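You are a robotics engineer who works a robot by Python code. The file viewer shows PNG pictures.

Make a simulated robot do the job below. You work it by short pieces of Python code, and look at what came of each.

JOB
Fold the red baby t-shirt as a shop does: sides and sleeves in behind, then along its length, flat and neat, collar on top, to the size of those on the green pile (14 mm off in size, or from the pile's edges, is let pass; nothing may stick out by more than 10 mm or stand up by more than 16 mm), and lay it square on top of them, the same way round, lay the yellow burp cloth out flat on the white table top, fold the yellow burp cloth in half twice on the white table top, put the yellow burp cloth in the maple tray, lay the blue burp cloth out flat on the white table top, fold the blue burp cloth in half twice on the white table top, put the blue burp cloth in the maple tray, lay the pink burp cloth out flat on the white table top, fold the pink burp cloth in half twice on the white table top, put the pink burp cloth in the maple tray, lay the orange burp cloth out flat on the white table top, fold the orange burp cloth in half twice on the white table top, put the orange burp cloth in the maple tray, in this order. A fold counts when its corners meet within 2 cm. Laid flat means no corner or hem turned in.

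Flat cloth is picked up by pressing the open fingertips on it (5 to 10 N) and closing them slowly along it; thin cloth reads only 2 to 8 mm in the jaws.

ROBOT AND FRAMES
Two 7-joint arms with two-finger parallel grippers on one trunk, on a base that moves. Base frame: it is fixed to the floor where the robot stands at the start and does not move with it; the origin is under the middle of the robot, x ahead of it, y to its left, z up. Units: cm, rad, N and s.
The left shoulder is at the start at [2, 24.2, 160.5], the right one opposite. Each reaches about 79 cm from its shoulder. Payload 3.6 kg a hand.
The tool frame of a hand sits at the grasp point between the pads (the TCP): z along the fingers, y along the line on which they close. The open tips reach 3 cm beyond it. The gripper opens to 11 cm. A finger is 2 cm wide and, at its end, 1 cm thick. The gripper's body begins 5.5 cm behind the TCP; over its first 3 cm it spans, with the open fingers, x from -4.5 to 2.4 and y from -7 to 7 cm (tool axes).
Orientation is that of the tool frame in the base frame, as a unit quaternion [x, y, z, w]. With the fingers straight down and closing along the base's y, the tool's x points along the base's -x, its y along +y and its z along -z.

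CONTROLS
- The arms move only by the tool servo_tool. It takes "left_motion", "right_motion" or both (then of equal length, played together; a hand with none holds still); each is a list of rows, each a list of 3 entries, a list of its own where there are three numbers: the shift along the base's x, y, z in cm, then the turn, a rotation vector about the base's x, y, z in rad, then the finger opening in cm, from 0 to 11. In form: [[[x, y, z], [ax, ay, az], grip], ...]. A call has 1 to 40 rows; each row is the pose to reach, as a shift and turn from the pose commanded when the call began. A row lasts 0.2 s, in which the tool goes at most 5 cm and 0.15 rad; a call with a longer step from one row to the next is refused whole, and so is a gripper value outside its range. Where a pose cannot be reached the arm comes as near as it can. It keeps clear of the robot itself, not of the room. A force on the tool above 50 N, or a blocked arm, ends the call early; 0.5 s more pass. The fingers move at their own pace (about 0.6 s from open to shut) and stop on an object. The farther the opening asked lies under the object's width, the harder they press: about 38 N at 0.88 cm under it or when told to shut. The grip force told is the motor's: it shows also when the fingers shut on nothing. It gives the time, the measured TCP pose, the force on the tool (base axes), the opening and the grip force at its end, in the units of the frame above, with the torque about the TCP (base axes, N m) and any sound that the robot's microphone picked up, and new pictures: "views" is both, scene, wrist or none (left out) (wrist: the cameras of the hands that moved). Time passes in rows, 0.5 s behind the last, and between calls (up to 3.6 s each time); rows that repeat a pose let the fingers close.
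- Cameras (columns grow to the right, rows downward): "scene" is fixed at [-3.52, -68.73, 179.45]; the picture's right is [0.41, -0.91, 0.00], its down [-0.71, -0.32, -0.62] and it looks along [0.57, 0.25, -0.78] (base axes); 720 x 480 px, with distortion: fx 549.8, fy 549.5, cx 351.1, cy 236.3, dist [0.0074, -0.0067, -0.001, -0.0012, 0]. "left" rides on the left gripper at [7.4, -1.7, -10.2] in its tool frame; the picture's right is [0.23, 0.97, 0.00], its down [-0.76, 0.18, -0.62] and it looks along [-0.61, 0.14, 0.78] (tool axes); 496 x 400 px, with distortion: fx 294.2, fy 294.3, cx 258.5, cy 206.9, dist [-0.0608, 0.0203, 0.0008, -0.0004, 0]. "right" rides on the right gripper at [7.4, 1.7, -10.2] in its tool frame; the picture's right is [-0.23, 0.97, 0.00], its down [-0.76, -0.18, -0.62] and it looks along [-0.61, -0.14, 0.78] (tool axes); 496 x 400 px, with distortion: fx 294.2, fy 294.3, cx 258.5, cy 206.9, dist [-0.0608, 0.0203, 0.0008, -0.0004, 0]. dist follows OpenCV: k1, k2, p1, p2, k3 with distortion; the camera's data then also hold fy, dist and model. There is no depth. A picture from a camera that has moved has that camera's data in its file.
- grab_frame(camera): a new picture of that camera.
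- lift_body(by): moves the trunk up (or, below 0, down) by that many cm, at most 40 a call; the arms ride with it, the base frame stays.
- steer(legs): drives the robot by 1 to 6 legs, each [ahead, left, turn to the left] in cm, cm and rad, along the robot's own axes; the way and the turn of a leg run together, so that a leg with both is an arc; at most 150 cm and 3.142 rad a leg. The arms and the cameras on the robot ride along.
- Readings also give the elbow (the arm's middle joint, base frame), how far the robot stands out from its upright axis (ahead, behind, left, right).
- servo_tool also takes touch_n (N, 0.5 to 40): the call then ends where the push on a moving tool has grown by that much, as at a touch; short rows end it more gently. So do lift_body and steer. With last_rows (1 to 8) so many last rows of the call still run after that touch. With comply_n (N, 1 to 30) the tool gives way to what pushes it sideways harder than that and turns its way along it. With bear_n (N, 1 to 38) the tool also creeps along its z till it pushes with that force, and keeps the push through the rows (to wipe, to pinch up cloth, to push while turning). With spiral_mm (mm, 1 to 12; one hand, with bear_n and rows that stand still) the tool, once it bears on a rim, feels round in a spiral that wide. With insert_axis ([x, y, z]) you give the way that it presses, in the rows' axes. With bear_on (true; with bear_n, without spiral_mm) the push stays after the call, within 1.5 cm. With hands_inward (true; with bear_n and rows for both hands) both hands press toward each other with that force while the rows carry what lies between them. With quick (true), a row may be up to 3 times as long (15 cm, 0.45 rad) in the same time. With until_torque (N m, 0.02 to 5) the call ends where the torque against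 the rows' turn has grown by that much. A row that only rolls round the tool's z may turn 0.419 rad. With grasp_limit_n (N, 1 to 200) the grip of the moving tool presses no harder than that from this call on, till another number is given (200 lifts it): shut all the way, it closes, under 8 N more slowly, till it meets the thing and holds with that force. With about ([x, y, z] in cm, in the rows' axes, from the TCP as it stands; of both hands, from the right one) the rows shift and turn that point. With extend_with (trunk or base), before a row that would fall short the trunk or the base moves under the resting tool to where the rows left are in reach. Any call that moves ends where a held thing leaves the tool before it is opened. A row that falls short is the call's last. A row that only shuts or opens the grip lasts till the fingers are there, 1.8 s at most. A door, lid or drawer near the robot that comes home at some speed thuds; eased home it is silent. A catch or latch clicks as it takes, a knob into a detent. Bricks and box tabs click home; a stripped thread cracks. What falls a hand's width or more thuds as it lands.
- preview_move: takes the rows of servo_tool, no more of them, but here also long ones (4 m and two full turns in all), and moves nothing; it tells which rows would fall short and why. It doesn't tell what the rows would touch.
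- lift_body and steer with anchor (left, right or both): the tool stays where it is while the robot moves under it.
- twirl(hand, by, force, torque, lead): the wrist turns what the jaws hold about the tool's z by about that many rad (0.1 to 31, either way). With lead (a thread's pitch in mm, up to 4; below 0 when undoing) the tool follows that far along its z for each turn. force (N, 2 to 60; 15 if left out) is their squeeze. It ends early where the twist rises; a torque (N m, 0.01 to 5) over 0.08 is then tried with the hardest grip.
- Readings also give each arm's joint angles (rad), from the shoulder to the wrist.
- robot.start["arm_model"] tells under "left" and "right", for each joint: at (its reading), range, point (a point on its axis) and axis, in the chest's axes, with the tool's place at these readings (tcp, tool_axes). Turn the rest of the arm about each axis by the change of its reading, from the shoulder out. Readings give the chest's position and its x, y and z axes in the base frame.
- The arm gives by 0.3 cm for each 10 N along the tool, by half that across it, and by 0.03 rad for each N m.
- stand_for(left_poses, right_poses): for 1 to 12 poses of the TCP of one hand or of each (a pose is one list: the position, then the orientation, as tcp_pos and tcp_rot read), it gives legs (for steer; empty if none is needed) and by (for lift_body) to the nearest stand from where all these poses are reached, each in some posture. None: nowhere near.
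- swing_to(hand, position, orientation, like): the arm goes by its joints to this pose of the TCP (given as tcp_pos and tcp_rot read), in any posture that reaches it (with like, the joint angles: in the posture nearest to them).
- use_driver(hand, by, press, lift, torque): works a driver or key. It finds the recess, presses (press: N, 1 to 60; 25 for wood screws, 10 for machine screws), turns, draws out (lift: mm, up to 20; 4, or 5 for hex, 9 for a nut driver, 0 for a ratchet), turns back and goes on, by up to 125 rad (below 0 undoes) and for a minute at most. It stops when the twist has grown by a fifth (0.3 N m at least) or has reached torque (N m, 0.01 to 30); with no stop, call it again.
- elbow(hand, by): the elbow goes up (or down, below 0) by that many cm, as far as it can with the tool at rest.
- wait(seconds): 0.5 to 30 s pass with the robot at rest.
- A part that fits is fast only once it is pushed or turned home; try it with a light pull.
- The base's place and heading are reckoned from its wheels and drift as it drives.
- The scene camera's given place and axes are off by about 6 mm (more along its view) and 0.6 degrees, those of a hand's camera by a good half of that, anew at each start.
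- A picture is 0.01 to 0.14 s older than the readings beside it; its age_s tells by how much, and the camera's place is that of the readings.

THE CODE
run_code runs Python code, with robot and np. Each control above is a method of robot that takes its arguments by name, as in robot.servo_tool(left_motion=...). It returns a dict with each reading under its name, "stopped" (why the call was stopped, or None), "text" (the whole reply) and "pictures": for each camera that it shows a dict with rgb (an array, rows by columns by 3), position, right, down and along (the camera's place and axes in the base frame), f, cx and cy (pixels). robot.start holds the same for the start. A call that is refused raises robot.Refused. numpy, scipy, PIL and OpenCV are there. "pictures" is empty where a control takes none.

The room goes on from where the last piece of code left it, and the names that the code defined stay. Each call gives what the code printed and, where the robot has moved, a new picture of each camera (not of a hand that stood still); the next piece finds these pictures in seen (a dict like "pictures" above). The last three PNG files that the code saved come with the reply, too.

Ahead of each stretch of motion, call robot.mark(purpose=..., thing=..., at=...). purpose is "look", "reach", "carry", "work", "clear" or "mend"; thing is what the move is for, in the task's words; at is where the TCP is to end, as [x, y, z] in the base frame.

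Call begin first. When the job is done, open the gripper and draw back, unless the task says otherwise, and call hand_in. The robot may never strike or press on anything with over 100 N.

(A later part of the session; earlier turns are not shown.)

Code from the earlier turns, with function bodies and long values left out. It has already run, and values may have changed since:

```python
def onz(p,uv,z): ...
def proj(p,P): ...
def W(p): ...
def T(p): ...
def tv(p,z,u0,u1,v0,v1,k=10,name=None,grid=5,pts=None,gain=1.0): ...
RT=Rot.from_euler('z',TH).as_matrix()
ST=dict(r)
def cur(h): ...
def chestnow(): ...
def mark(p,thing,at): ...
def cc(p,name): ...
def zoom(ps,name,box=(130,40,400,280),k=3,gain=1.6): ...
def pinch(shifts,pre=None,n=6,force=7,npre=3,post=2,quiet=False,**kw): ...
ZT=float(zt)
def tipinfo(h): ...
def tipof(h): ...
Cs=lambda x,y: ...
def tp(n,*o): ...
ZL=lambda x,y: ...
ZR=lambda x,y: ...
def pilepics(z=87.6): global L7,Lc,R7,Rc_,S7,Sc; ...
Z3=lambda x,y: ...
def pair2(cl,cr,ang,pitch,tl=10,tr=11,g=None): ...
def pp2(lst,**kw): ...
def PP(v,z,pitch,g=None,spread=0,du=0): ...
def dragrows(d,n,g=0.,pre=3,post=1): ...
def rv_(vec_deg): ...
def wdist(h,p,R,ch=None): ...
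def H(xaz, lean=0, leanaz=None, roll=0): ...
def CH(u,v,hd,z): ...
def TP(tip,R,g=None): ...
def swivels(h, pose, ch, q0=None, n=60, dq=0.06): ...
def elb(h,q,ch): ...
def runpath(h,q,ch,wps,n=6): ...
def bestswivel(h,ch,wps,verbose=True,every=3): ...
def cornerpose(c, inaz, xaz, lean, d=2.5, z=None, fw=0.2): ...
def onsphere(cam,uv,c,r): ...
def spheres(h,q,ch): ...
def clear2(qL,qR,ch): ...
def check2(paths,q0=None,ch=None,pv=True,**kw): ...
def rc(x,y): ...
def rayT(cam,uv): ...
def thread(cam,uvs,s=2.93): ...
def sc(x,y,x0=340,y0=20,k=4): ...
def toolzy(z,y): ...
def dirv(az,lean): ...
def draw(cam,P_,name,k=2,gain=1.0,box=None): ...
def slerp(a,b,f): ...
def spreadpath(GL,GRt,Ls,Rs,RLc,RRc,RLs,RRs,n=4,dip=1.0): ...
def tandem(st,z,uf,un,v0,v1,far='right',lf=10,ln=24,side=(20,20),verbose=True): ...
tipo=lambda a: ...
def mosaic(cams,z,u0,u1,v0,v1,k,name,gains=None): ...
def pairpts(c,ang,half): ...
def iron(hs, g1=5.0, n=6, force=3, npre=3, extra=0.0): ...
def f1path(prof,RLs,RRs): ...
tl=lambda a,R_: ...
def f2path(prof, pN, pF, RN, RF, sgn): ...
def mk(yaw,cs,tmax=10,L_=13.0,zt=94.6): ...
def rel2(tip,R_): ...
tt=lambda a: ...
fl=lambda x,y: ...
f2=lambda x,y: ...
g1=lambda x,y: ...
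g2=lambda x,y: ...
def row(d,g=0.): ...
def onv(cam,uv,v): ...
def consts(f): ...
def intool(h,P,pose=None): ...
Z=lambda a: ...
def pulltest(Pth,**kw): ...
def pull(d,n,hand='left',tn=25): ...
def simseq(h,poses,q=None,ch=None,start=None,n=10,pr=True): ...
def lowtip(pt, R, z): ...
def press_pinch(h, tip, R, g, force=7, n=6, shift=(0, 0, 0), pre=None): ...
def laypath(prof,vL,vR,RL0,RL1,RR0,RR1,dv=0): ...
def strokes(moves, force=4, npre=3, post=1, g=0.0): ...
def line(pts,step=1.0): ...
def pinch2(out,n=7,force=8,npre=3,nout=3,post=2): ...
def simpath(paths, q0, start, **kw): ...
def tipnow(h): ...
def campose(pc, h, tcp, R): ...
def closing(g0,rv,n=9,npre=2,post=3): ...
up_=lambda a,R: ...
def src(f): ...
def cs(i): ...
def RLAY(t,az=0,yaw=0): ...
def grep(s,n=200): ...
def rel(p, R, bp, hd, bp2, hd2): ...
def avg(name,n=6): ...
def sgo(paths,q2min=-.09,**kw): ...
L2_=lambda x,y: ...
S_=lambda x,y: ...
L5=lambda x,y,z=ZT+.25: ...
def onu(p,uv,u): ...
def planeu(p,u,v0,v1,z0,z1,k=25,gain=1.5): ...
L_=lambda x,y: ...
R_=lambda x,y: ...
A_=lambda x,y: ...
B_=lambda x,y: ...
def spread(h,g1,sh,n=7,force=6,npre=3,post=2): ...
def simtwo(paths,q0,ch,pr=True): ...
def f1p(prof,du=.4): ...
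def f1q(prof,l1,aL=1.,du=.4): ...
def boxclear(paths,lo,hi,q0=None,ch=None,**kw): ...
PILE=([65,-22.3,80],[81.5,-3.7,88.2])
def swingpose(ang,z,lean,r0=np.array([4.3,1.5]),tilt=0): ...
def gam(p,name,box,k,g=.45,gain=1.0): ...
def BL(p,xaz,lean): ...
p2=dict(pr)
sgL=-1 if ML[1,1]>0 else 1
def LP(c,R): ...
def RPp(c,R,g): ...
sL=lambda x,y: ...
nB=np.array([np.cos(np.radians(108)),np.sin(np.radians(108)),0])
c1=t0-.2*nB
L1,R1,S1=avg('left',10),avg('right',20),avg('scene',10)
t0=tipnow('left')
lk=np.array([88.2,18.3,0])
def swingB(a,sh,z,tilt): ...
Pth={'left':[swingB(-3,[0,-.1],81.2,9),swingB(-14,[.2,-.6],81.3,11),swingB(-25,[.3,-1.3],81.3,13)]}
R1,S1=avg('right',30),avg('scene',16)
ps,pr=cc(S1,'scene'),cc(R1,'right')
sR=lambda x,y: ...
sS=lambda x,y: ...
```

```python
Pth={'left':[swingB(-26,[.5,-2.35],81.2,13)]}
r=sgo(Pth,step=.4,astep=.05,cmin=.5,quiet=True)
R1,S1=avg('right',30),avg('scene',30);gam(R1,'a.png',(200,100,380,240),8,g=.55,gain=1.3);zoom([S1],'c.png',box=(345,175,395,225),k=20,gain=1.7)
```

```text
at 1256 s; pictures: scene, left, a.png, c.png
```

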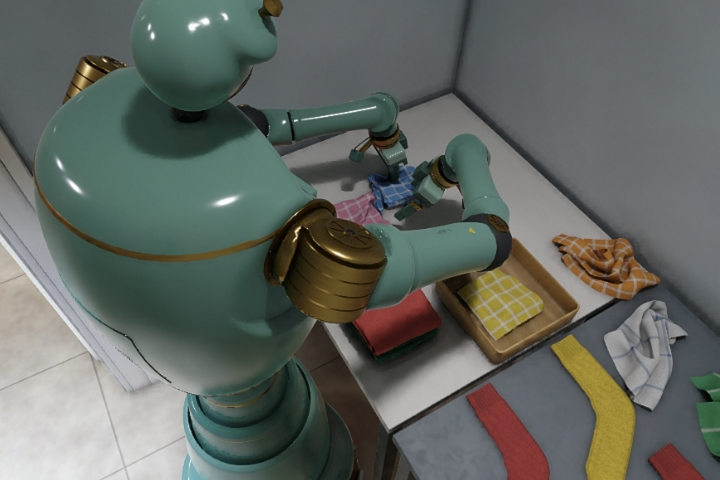

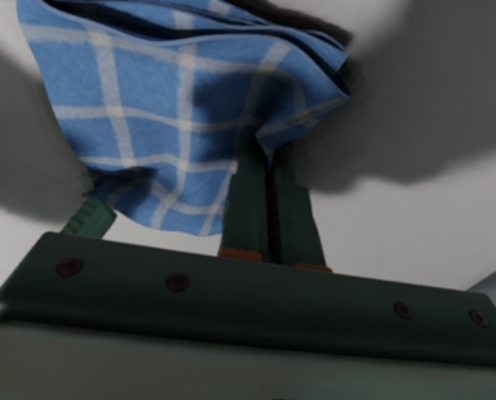

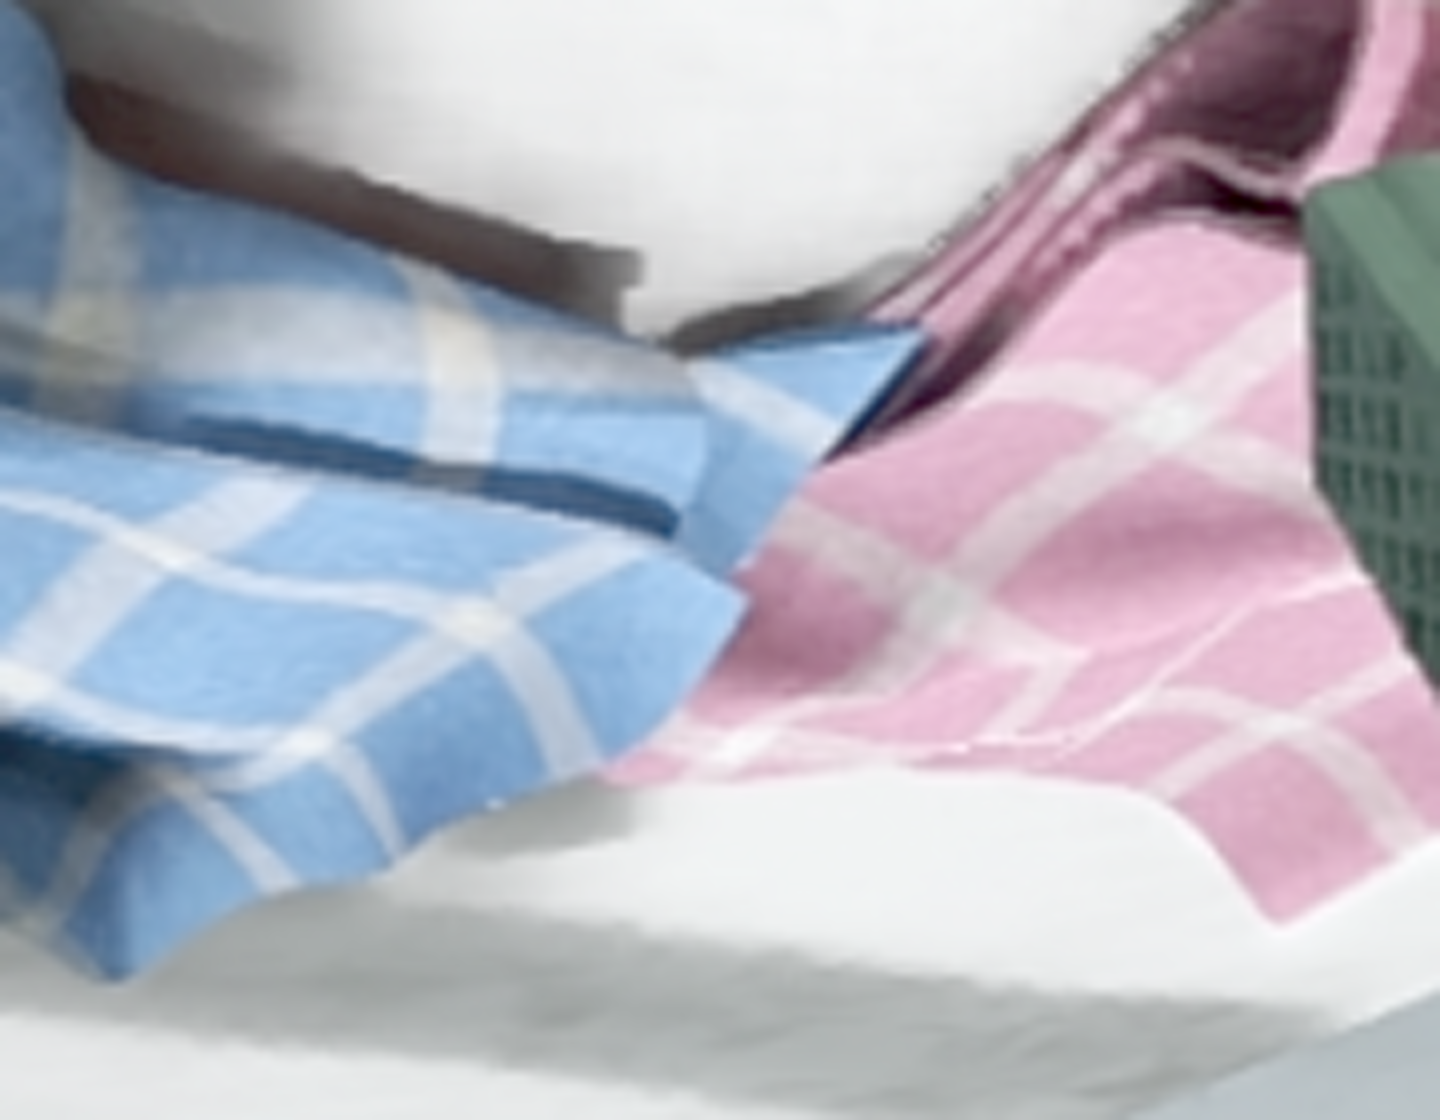

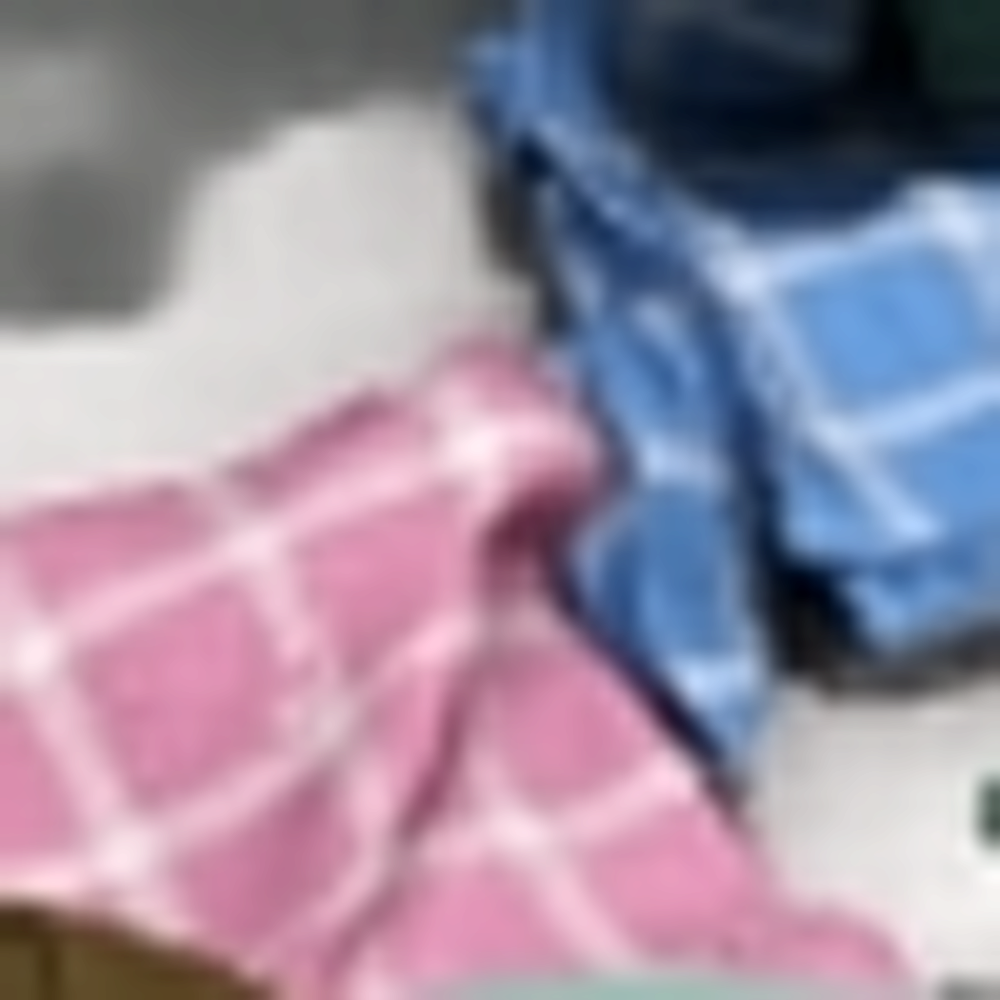

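```python
RT1=tl(4,H(-90,0))
Pth={'right':[TP([91,8.5,87],slerp(cur('right')[1],RT1,.3),8),TP([85,11,88.5],slerp(cur('right')[1],RT1,.8),6),TP([82.5,15.5,87],RT1,5.5)]}
q=check2(Pth,pv=False,step=2.5)
simseq('right',[TP([76,14,84],RT1,4.4),TP([75.5,14,80.6],RT1,4.4)],q=q['right']);
mark('reach','pink burp cloth',[75.3,14,83.5])
r=sgo(Pth,step=2.5,cmin=.5)
R1=avg('right',30);gam(R1,'a.png',(90,0,450,260),4,g=.55,gain=1.3);pr=cc(R1,'right')
p2=dict(pr);p2['rgb']=(np.clip((R1['rgb']/255.*1.3)**.6,0,1)*255).astype(np.uint8)
tv(p2,ZT+.8,71,93,2,25,45,'b.png',grid=1);
```

```text
right q_end [ 1.42 -0.02 -1.81  1.38  1.76 -1.57  0.68] elb [ 83.5 -12.1 117.2] | arm max v 20.3, elbow min z 110.9, q2min -0.02 q4min 1.09 q6 -1.57..-1.31 err 0.0
  clearance -1.2 (9, 12) row 9
   r [75.8 14.  87. ] q [ 1.37 -0.04 -1.9   1.55  1.65 -1.54  0.88] elb [ 83. -12. 115.] maxv 20.2 marg 0.37 q4min 1.41 err 0.0
   r [75.3 14.  83.6] q [ 1.29 -0.06 -1.93  1.48  1.57 -1.49  0.85] elb [ 82. -12. 113.] maxv 18.8 marg 0.35 q4min 1.48 err 0.0
  right q_end [ 1.42 -0.02 -1.81  1.38  1.76 -1.57  0.68] elb [ 83.5 -12.1 117.2] | arm max v 20.3, elbow min z 110.9, q2min -0.02 q4min 1.09 q6 -1.57..-1.31 err 0.0
  clearance -1.2 (9, 12) row 9
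Traceback (most recent call last):
  File "code618", line 6, in <module>
    r=sgo(Pth,step=2.5,cmin=.5)
  File "code463", line 8, in sgo
    return _sgo(paths,**kw)
  File "code304", line 22, in sgo
    check2(paths,pv=False,**pk);raise RuntimeError('not moved: '+'; '.join(bad))
                                ^^^^^^^^^^^^^^^^^^^^^^^^^^^^^^^^^^^^^^^^^^^^^^^^
RuntimeError: not moved: clearance -1.2
at 1256 s; pictures: scene
```

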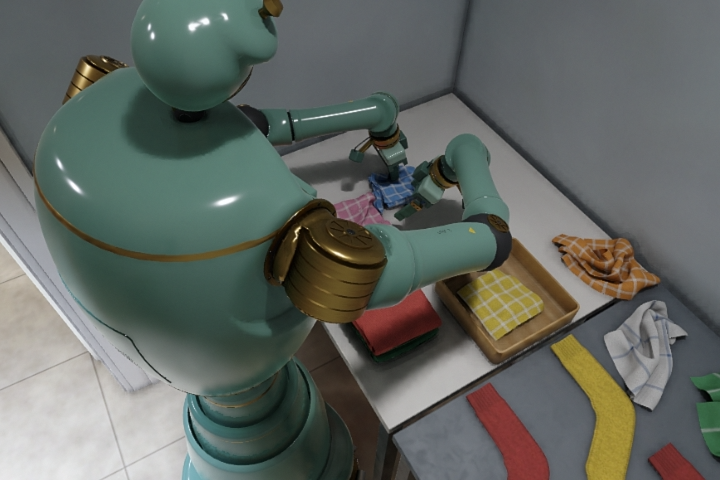

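```python
ch=chestnow();qL=np.array(ST['left_joint angles'])
for ln in(0,8,14):
    RT1=tl(4,H(-90,-ln))
    Q=simseq('right',[TP([85,9.5,88.5],RT1,6),TP([81.5,13,86.5],RT1,5),TP([76,13.5,84],RT1,4.4),TP([75.5,13.5,80.6],RT1,4.4)],pr=False)
    print(ln,[(round(float(clear2(qL,x,ch)[0]),1),clear2(qL,x,ch)[1]) for x in Q])
RT1=tl(4,H(-90,-9))
Pth={'right':[TP([91,7.5,87],slerp(cur('right')[1],RT1,.3),8),TP([85,9.5,88],slerp(cur('right')[1],RT1,.8),6),TP([81,13.3,86.5],RT1,5.5)]}
q=check2(Pth,pv=False,step=2.5)
r=sgo(Pth,step=2.5,cmin=1)
R1=avg('right',30);gam(R1,'a.png',(60,0,480,260),3.4,g=.55,gain=1.3);pr=cc(R1,'right')
p2=dict(pr);p2['rgb']=(np.clip((R1['rgb']/255.*1.3)**.6,0,1)*255).astype(np.uint8)
tv(p2,ZT+.8,71,93,2,25,45,'b.png',grid=1);
```

```text
0 [(2.9, 11), (1.3, 24), (2.2, 7), (2.1, 7)]
8 [(4.2, 11), (2.6, 24), (3.3, 24), (3.5, 24)]
14 [(5.2, 11), (3.6, 24), (4.1, 24), (4.3, 24)]
  right q_end [ 1.34  0.16 -1.76  1.65  1.53 -1.46  0.73] elb [ 84.7 -17.8 115. ] | arm max v 16.4, elbow min z 110.8, q2min 0.16 q4min 1.10 q6 -1.46..-1.26 err 0.0
  clearance 2.4 (13, 13) row 0
t=1258.1 stopped: None
  > stops so far: 4, the hardest at 51 N
  left [96.61 20.19 84.24] z [ 0.22 -0.05 -0.97] F [0.69 0.75 0.7 ] op 0.29 38.1 elb [ 64.24  28.05 104.91] q [ 0.87  0.04 -0.76  0.99  0.99 -1.62  0.63]
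  right [80.97 12.72 89.43] z [ 0.07  0.15 -0.99] F [-1.16 -0.11  0.5 ] op 5.53 0.0 elb [ 84.59 -18.02 115.19] q [ 1.34  0.16 -1.76  1.65  1.53 -1.46  0.73]
at 1258 s; pictures: scene, right, a.png, b.png
```

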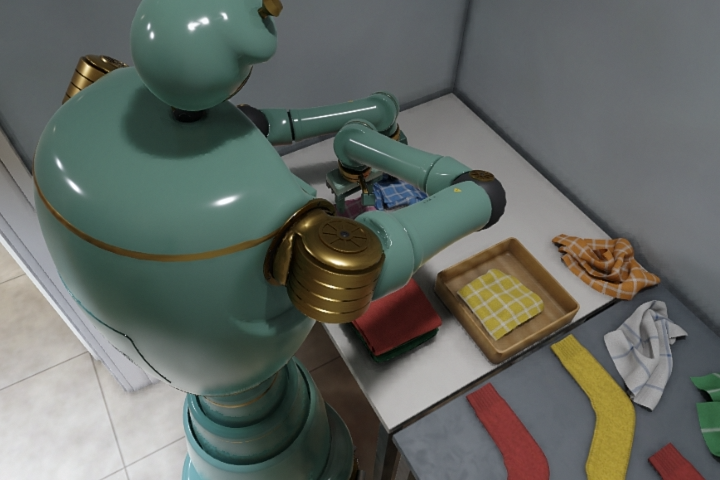

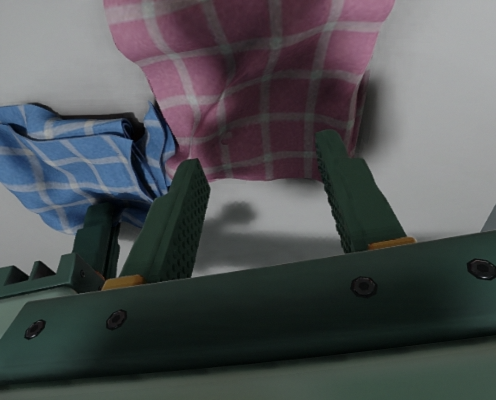

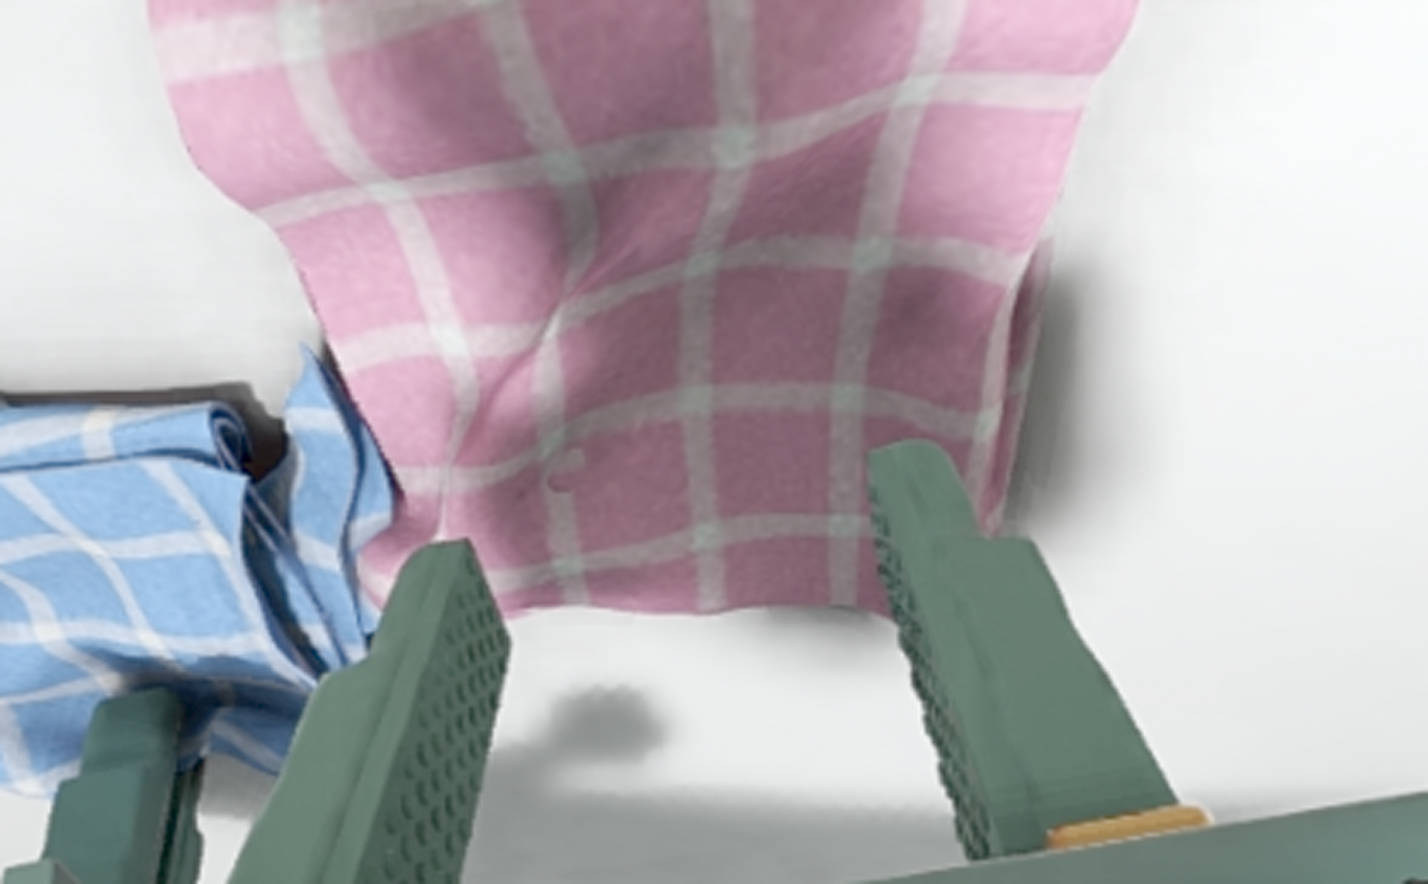

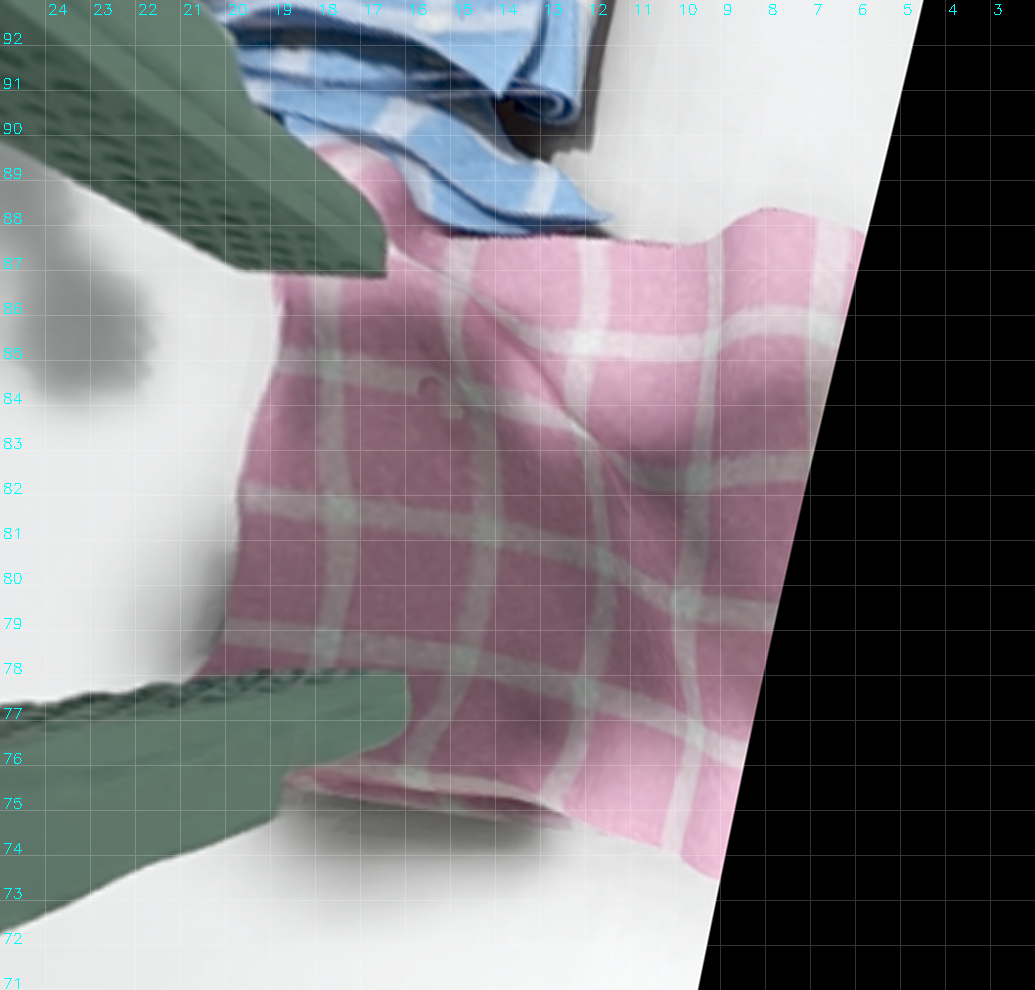

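```python
R_prev=R1
RT1=tl(4,H(-97,-7))
Pth={'right':[TP([76.1,13.7,84.6],RT1,4.6)]}
r=sgo(Pth,step=2.0,cmin=1);tipinfo('right')
R1=avg('right',40);gam(R1,'a.png',(20,60,200,220),7,g=.55,gain=1.4);gam(R1,'c.png',(150,0,450,240),4,g=.55,gain=1.4);pr=cc(R1,'right')
p2=dict(pr);p2['rgb']=(np.clip((R1['rgb']/255.*1.3)**.6,0,1)*255).astype(np.uint8)
tv(p2,ZT+.8,71,93,4,25,45,'b.png',grid=1);
```

```text
t=1259.8 stopped: None
  > stops so far: 4, the hardest at 51 N
  left [96.61 20.2  84.24] z [ 0.22 -0.05 -0.97] F [ 0.2 -0.1  0.1] op 0.29 38.0 elb [ 64.24  28.05 104.91] q [ 0.87  0.04 -0.76  0.99  0.99 -1.62  0.63]
  right [75.71 13.27 87.62] z [ 0.08  0.12 -0.99] F [ 0.12  0.34 -0.2 ] op 4.64 0.1 elb [ 83.56 -15.47 113.98] q [ 1.31  0.07 -1.83  1.7   1.48 -1.52  1.03]
right pad low edges [[73.56, 12.91, 84.36], [73.76, 14.88, 84.63], [78.16, 12.4, 84.68], [78.36, 14.37, 84.95]]
at 1260 s; pictures: scene, right, a.png, c.png, b.png
```

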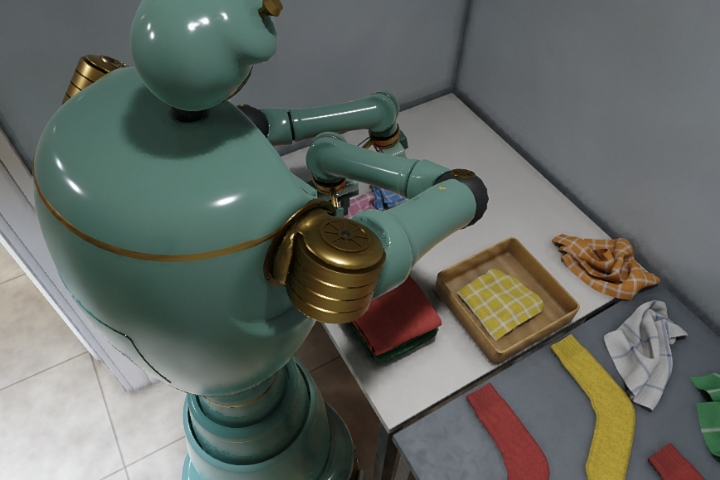

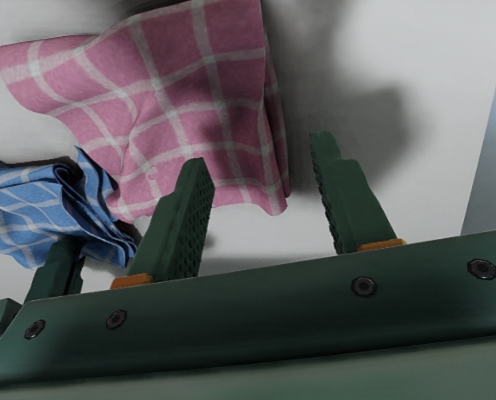

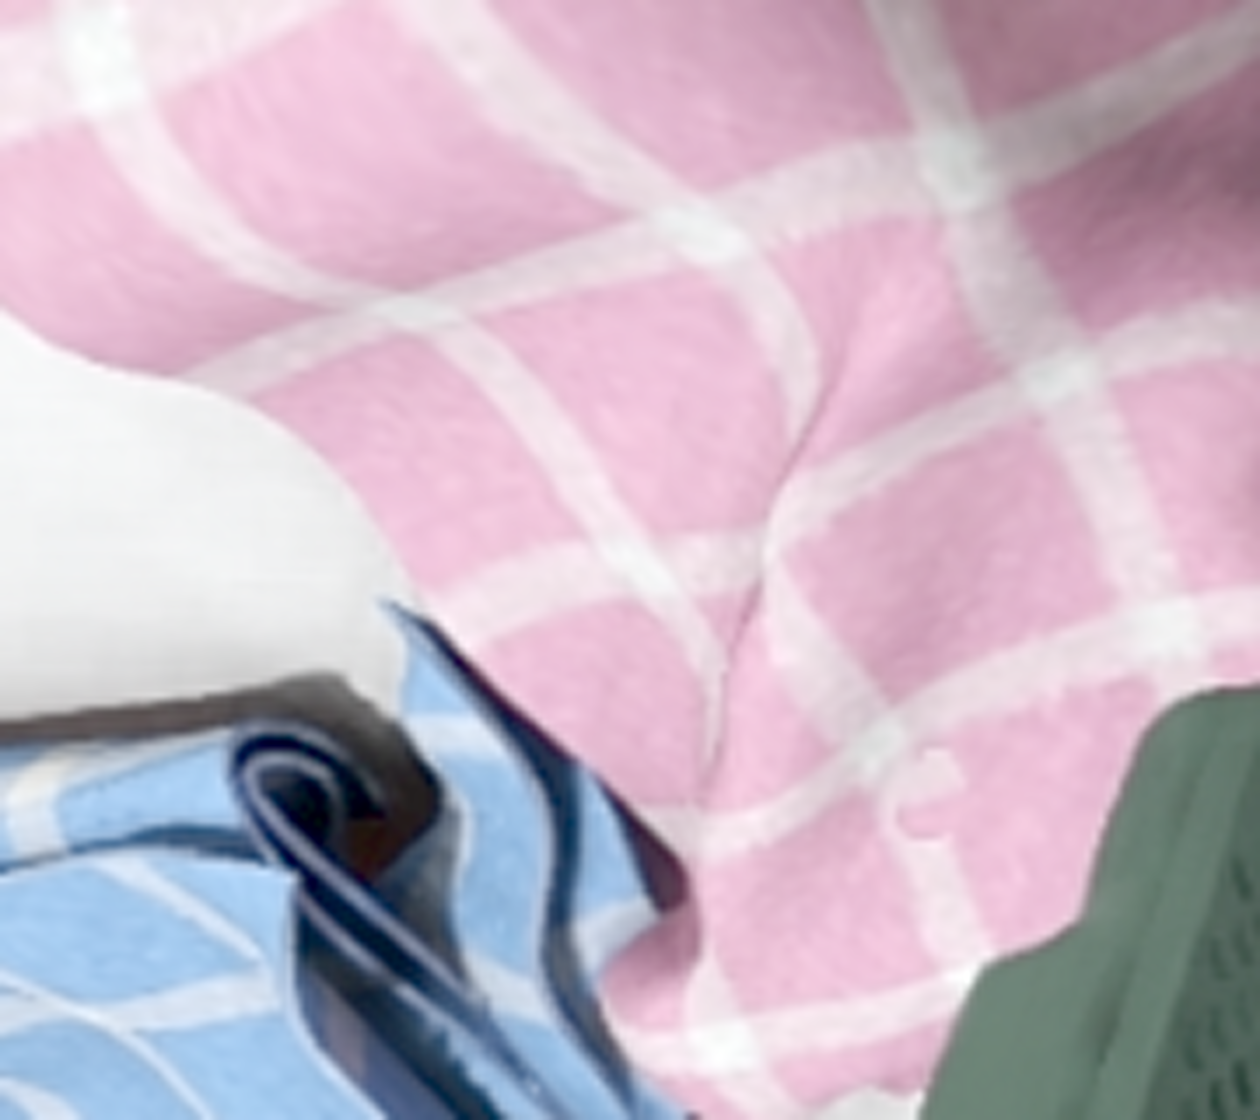

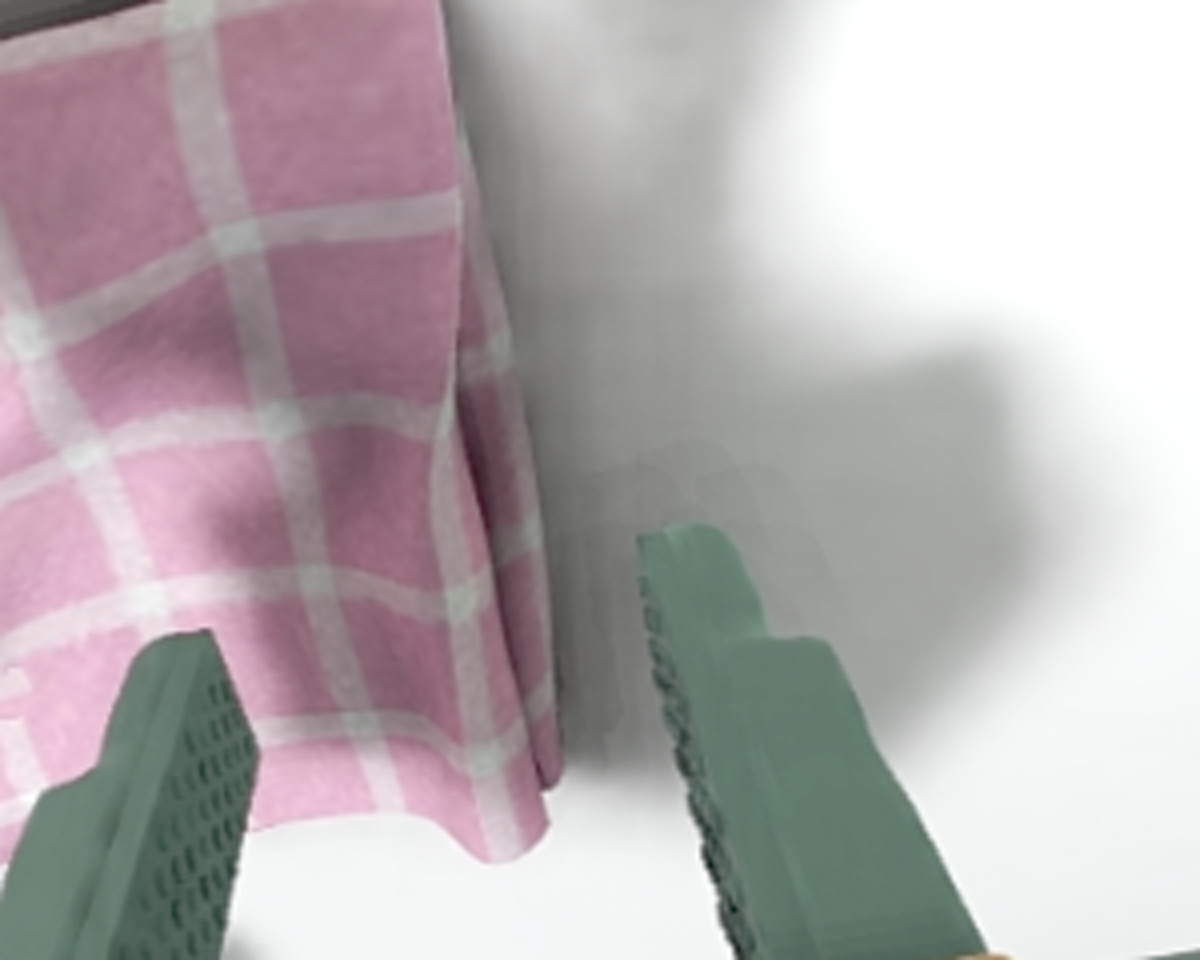

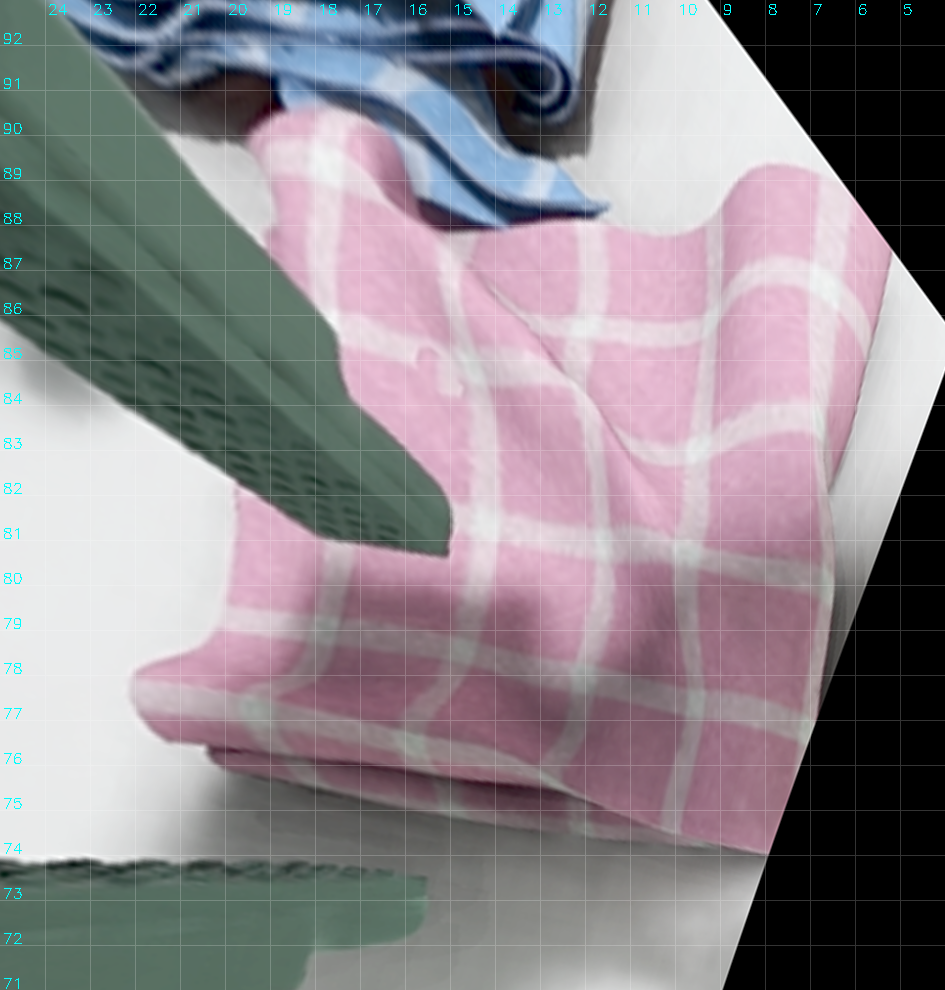

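```python
gam(R1,'a.png',(85,170,165,240),14,g=.5,gain=1.5);S1=avg('scene',4)
prv=cc(R_prev,'right');sA=lambda x,y:(20+x/7,60+y/7);sP=lambda x,y:(60+x/3.4,y/3.4)
tp('2nd X',(pr,sA(880,755)),(prv,sP(548,452)))
for z in(80.8,81.3,81.8,82.3): print(z,'last X',T(onz(pr,sA(720,1045),z)).round(2))
print(T(pr['position']).round(1))
for q in([88.5,18.3,81.3],[87.9,16.9,80.15],[87.4,18.4,80.5]): print(q,((np.array(proj(pr,W(q))).ravel()[:2]-[85,170])*14).round())
```

```text
2nd X [83.97 13.99 81.89] [0.02, 0.02]
80.8 last X [89.29 17.7  80.8 ]
81.3 last X [88.75 17.3  81.3 ]
81.8 last X [88.21 16.9  81.8 ]
82.3 last X [87.67 16.51 82.3 ]
[72.4  5.3 96.4]
[88.5, 18.3, 81.3] [675. 653.]
[87.9, 16.9, 80.15] [675. 325.]
[87.4, 18.4, 80.5] [883. 524.]
at 1260 s; pictures: a.png
```

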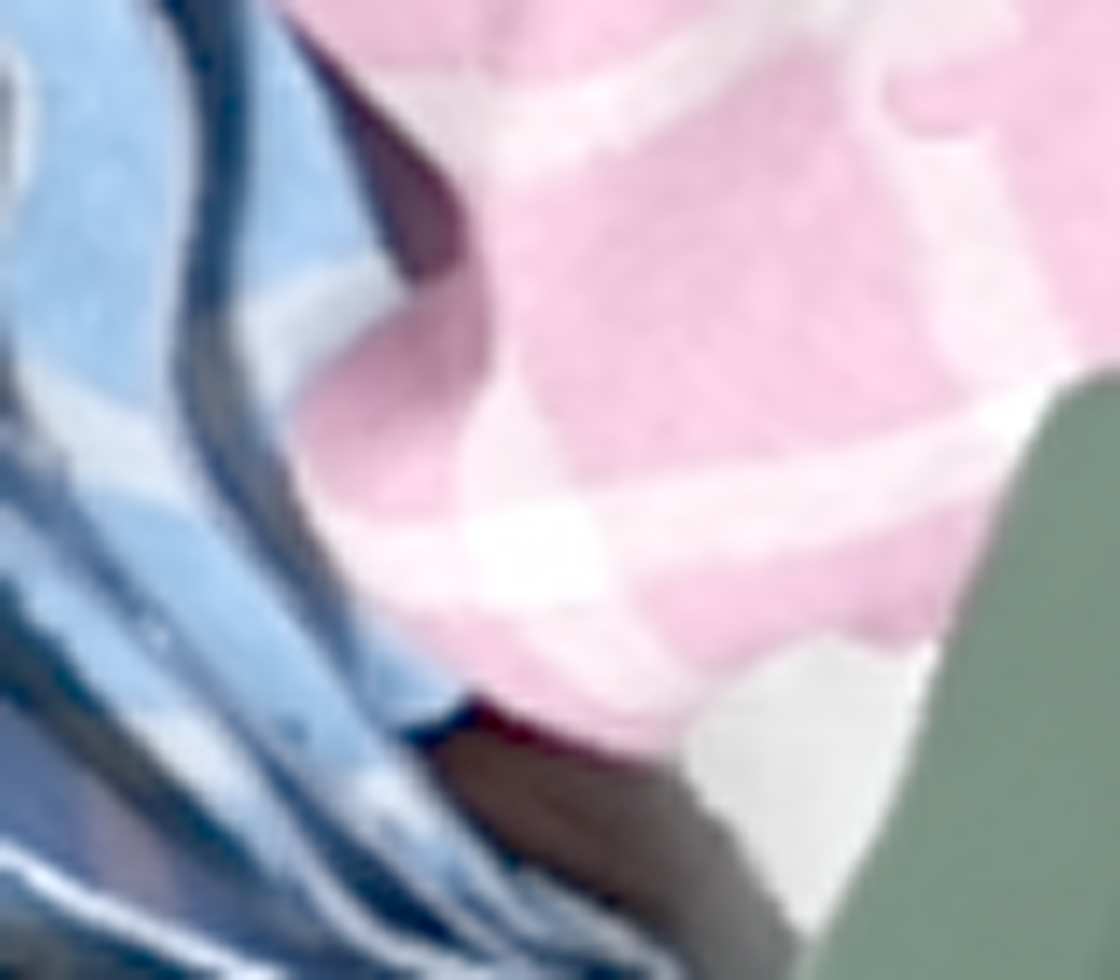

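```python
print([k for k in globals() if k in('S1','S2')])
ps=cc(S1,'scene');sA=lambda x,y:(85+x/14,170+y/14);sS=lambda x,y:(345+x/20,175+y/20)
tp('peeping corner',(pr,sA(895,650)),(ps,sS(375,388)))
tp('top tip',(pr,sA(665,755)),(ps,sS(470,340)))
tp('last X',(pr,sA(545,555)),(ps,sS(470,450)))
for z in(80.2,80.6,81,81.4): print(z,T(onz(pr,sA(895,650),z)).round(2),T(onz(ps,sS(375,388),z)).round(2))
gam(R_prev,'a.png',(150,140,230,200),14,g=.5,gain=1.5)
```

```text
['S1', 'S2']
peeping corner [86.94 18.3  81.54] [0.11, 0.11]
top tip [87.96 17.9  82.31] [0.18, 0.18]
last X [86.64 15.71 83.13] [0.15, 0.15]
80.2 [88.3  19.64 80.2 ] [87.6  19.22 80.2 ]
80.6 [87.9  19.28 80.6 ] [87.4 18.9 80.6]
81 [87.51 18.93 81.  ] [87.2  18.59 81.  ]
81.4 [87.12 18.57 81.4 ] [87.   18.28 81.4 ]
at 1260 s; pictures: a.png
```

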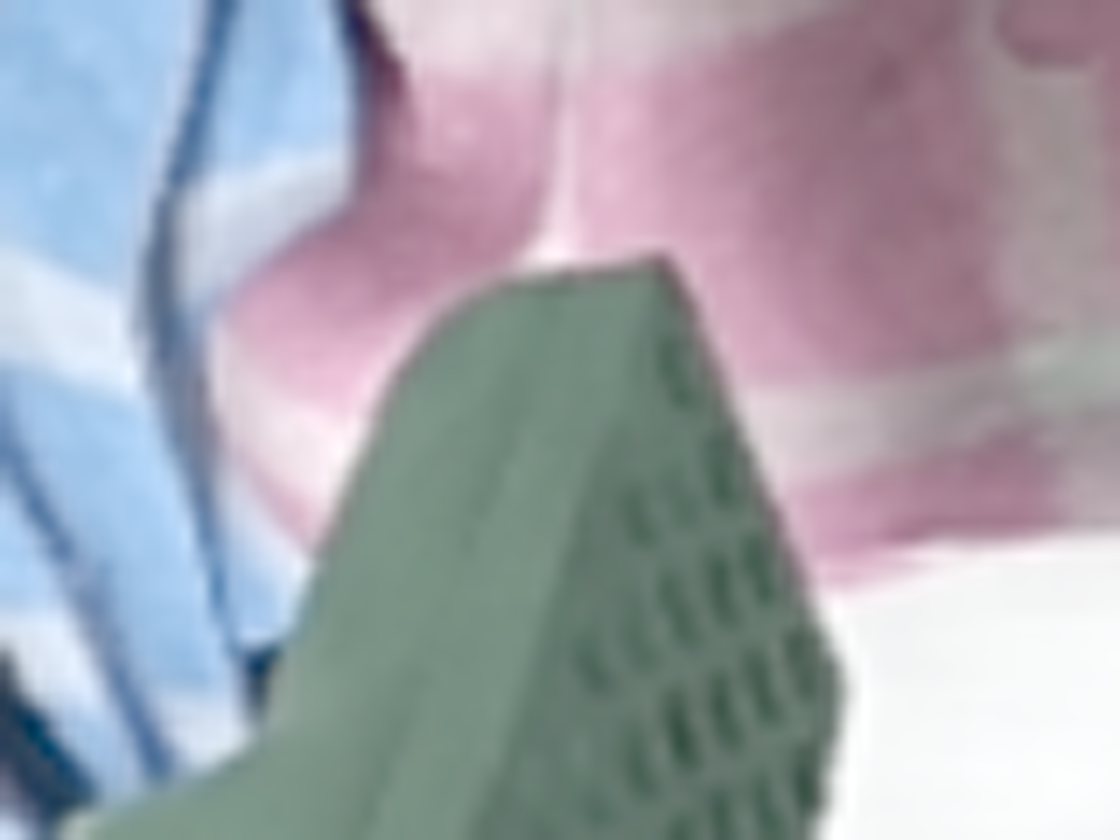

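```python
mark('mend','pink burp cloth',[95,22,84])
Pth={'left':[swingB(-15,[.7,-2.4],81.2,12),swingB(-5,[.6,-2.6],81.15,10)]}
check2(Pth,pv=False,step=.8,astep=.05)
r=sgo(Pth,step=.8,astep=.05,cmin=.5,quiet=True)
R1,S1=avg('right',30),avg('scene',10);gam(R1,'a.png',(40,120,180,250),9,g=.5,gain=1.5)
```

```text
left q_end [ 0.82  0.08 -0.67  1.06  1.01 -1.73  0.98] elb [ 62.9  28.9 103.6] | arm max v 34.9, elbow min z 103.6, q2min 0.04 q4min 0.98 q6 -1.73..-1.63 err 0.0
  clearance 2.9 (24, 13) row 9
at 1262 s; pictures: scene, left, a.png
```

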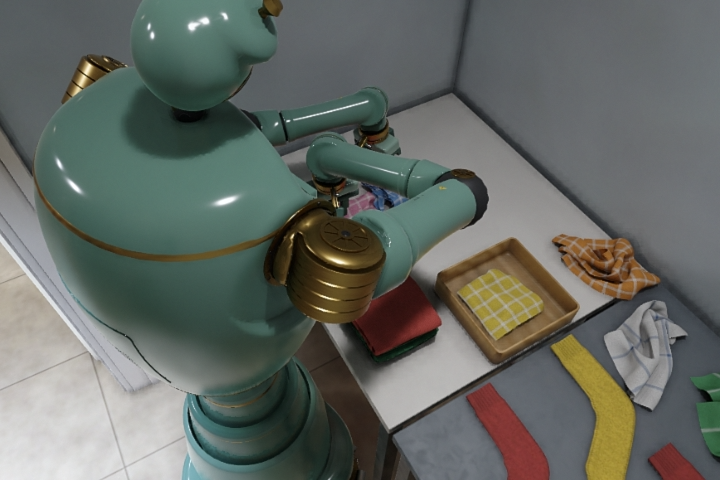

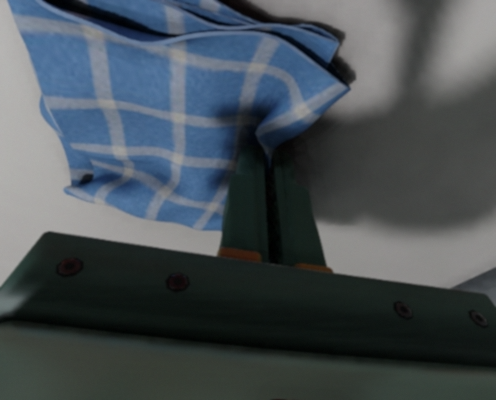

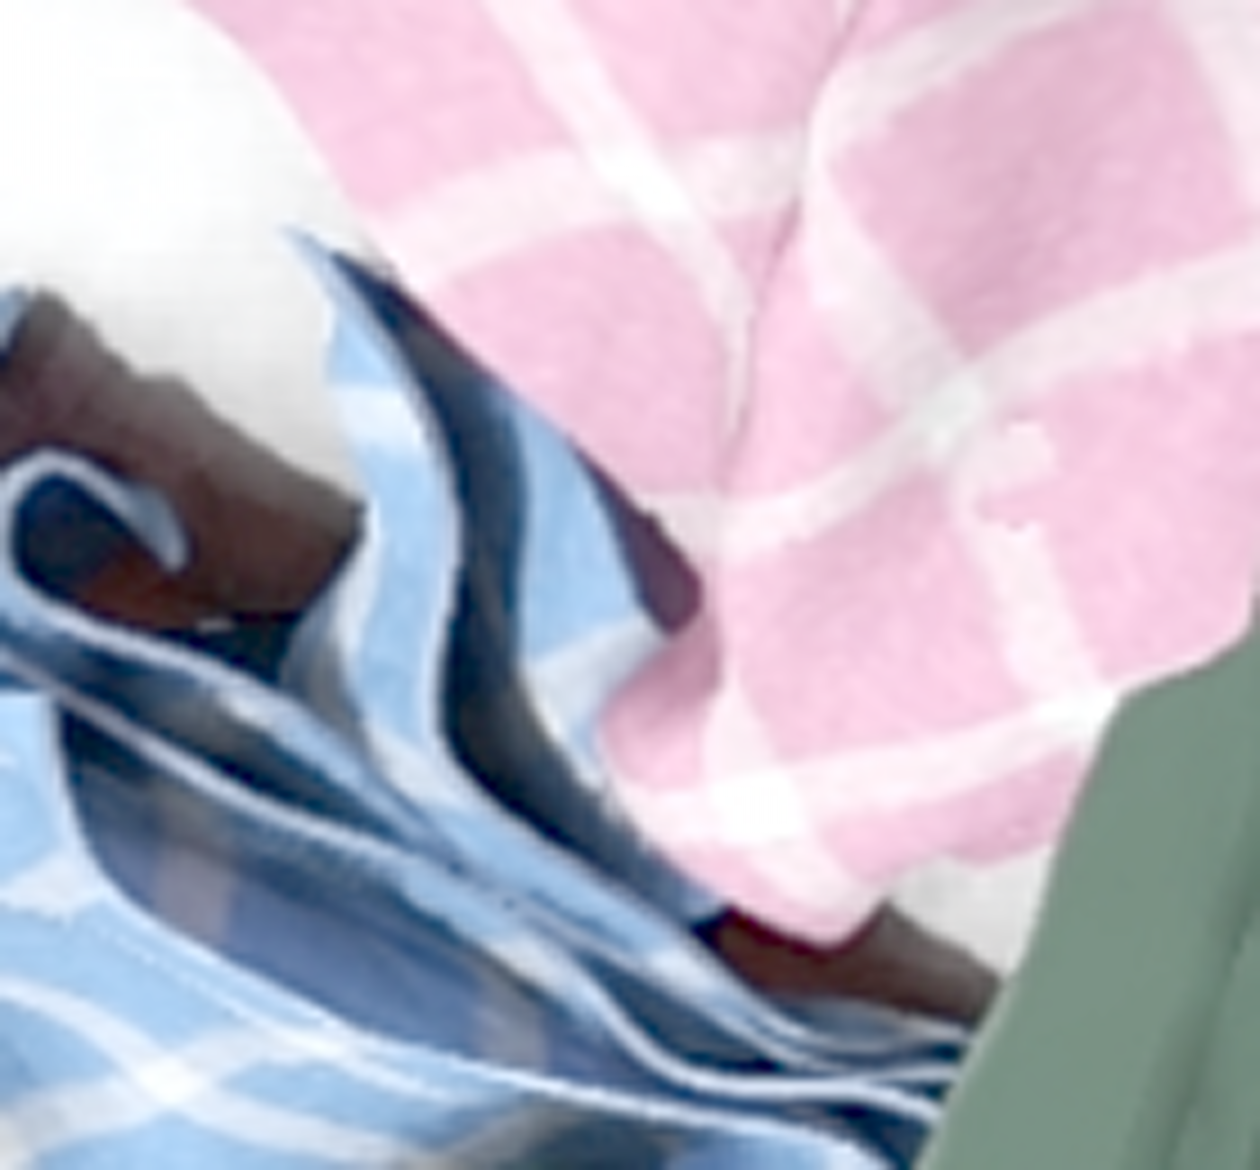

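```python
RH=tl(4,H(186,-3,96));RNs=tl(0,H(-80,-6))
def EP(c,R,x,y,g=0): return TP(np.array(c)-(RT.T@R.as_matrix())@[x,y,0],R,g)
t0=tipnow('left');R0=cur('left')[1]
cH=np.array([85.6,18.0,80.3]);cR=np.array([86.0,6.35,80.4])
Pth={'left':[TP(t0+[0,0,.1],R0,2.2),TP(t0+[-.3,.2,3],R0,2.6),TP([90,22,86],slerp(R0,RH,.5),1),EP(cH+[0,1,3],RH,0,sgL),EP(cH+[0,.4,1.5],RH,0,sgL)],
     'right':[TP([76.5,12.5,85.3],RT1,4),TP([79,9.5,86],RT1,3),TP([82.5,6,86],slerp(RT1,RNs,.5),1),EP(cR+[0,-.3,4],RNs,-1,0),EP(cR+[0,0,2.8],RNs,-1,0)]}
q=check2(Pth,pv=False,step=2.2)
print(boxclear(Pth,*PILE))
o=simtwo({'left':[EP(cH,RH,0,sgL)]*2,'right':[EP(cR,RNs,-1,0),EP(cR+[.2,1.6,0],RNs,-1,0)]},q,chestnow())
```

```text
left q_end [ 0.59  0.16 -0.67  1.52  1.19 -2.14  1.22] elb [56.8 29.8 99.2] | arm max v 36.6, elbow min z 99.2, q2min 0.07 q4min 1.04 q6 -2.23..-1.72 err 0.0
  right q_end [ 1.3   0.37 -1.76  1.6   1.62 -1.39  0.26] elb [ 85.1 -24.3 114.3] | arm max v 17.4, elbow min z 114.0, q2min 0.09 q4min 1.60 q6 -1.52..-1.39 err 0.0
  clearance 3.3 (24, 13) row 0
{'left': (17.0, 7, 14), 'right': (6.2, 7, 20)}
   l [85.3 19.1 83.2] q [ 0.58  0.15 -0.69  1.48  1.14 -2.07  1.18] elb [57. 29. 99.] maxv 35.7 marg 0.55 q4min 1.48 err 0.0
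   l [85.3 19.1 83.2] q [ 0.58  0.15 -0.69  1.48  1.14 -2.07  1.18] elb [57. 29. 99.] maxv 35.5 marg 0.55 q4min 1.48 err 0.0
   r [86.2  5.1 83.3] q [ 1.25  0.34 -1.77  1.53  1.57 -1.34  0.22] elb [ 84. -24. 113.] maxv 9.9 marg 0.75 q4min 1.53 err 0.0
   r [86.4  6.7 83.3] q [ 1.25  0.29 -1.76  1.47  1.58 -1.34  0.2 ] elb [ 84. -22. 113.] maxv 11.5 marg 0.70 q4min 1.47 err 0.0
   clear [np.float64(2.9), np.float64(1.4)]
at 1262 s; pictures: none, as the robot has not moved
```

```python
mark('mend','pink burp cloth',[85.3,19.1,83.2])
r=sgo(Pth,step=2.2,cmin=1)
L1,R1=avg('left',30),avg('right',20);gam(L1,'a.png',(130,60,330,230),7,g=.5,gain=1.6);gam(R1,'c.png',(130,0,430,240),4.5,g=.55,gain=1.4)
pl,pr=cc(L1,'left'),cc(R1,'right')
p2=dict(pl);p2['rgb']=(np.clip((L1['rgb']/255.*1.6)**.5,0,1)*255).astype(np.uint8)
tv(p2,ZT+.5,81,91,12,23,90,'b.png',grid=1);
```

```text
t=1264.9 stopped: None
  > stops so far: 4, the hardest at 51 N
  left [85.16 19.47 84.83] z [ 0.08 -0.05 -1.  ] F [-0.56  0.08 -0.3 ] op 0.0 29.4 elb [56.91 30.27 99.4 ] q [ 0.59  0.18 -0.69  1.54  1.2  -2.13  1.24]
  right [86.04  5.17 86.3 ] z [-0.02  0.1  -0.99] F [0.12 0.34 0.2 ] op 0.02 27.6 elb [ 85.43 -24.16 114.18] q [ 1.3   0.36 -1.76  1.61  1.62 -1.4   0.29]
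at 1265 s; pictures: scene, right, left, a.png, c.png, b.png
```

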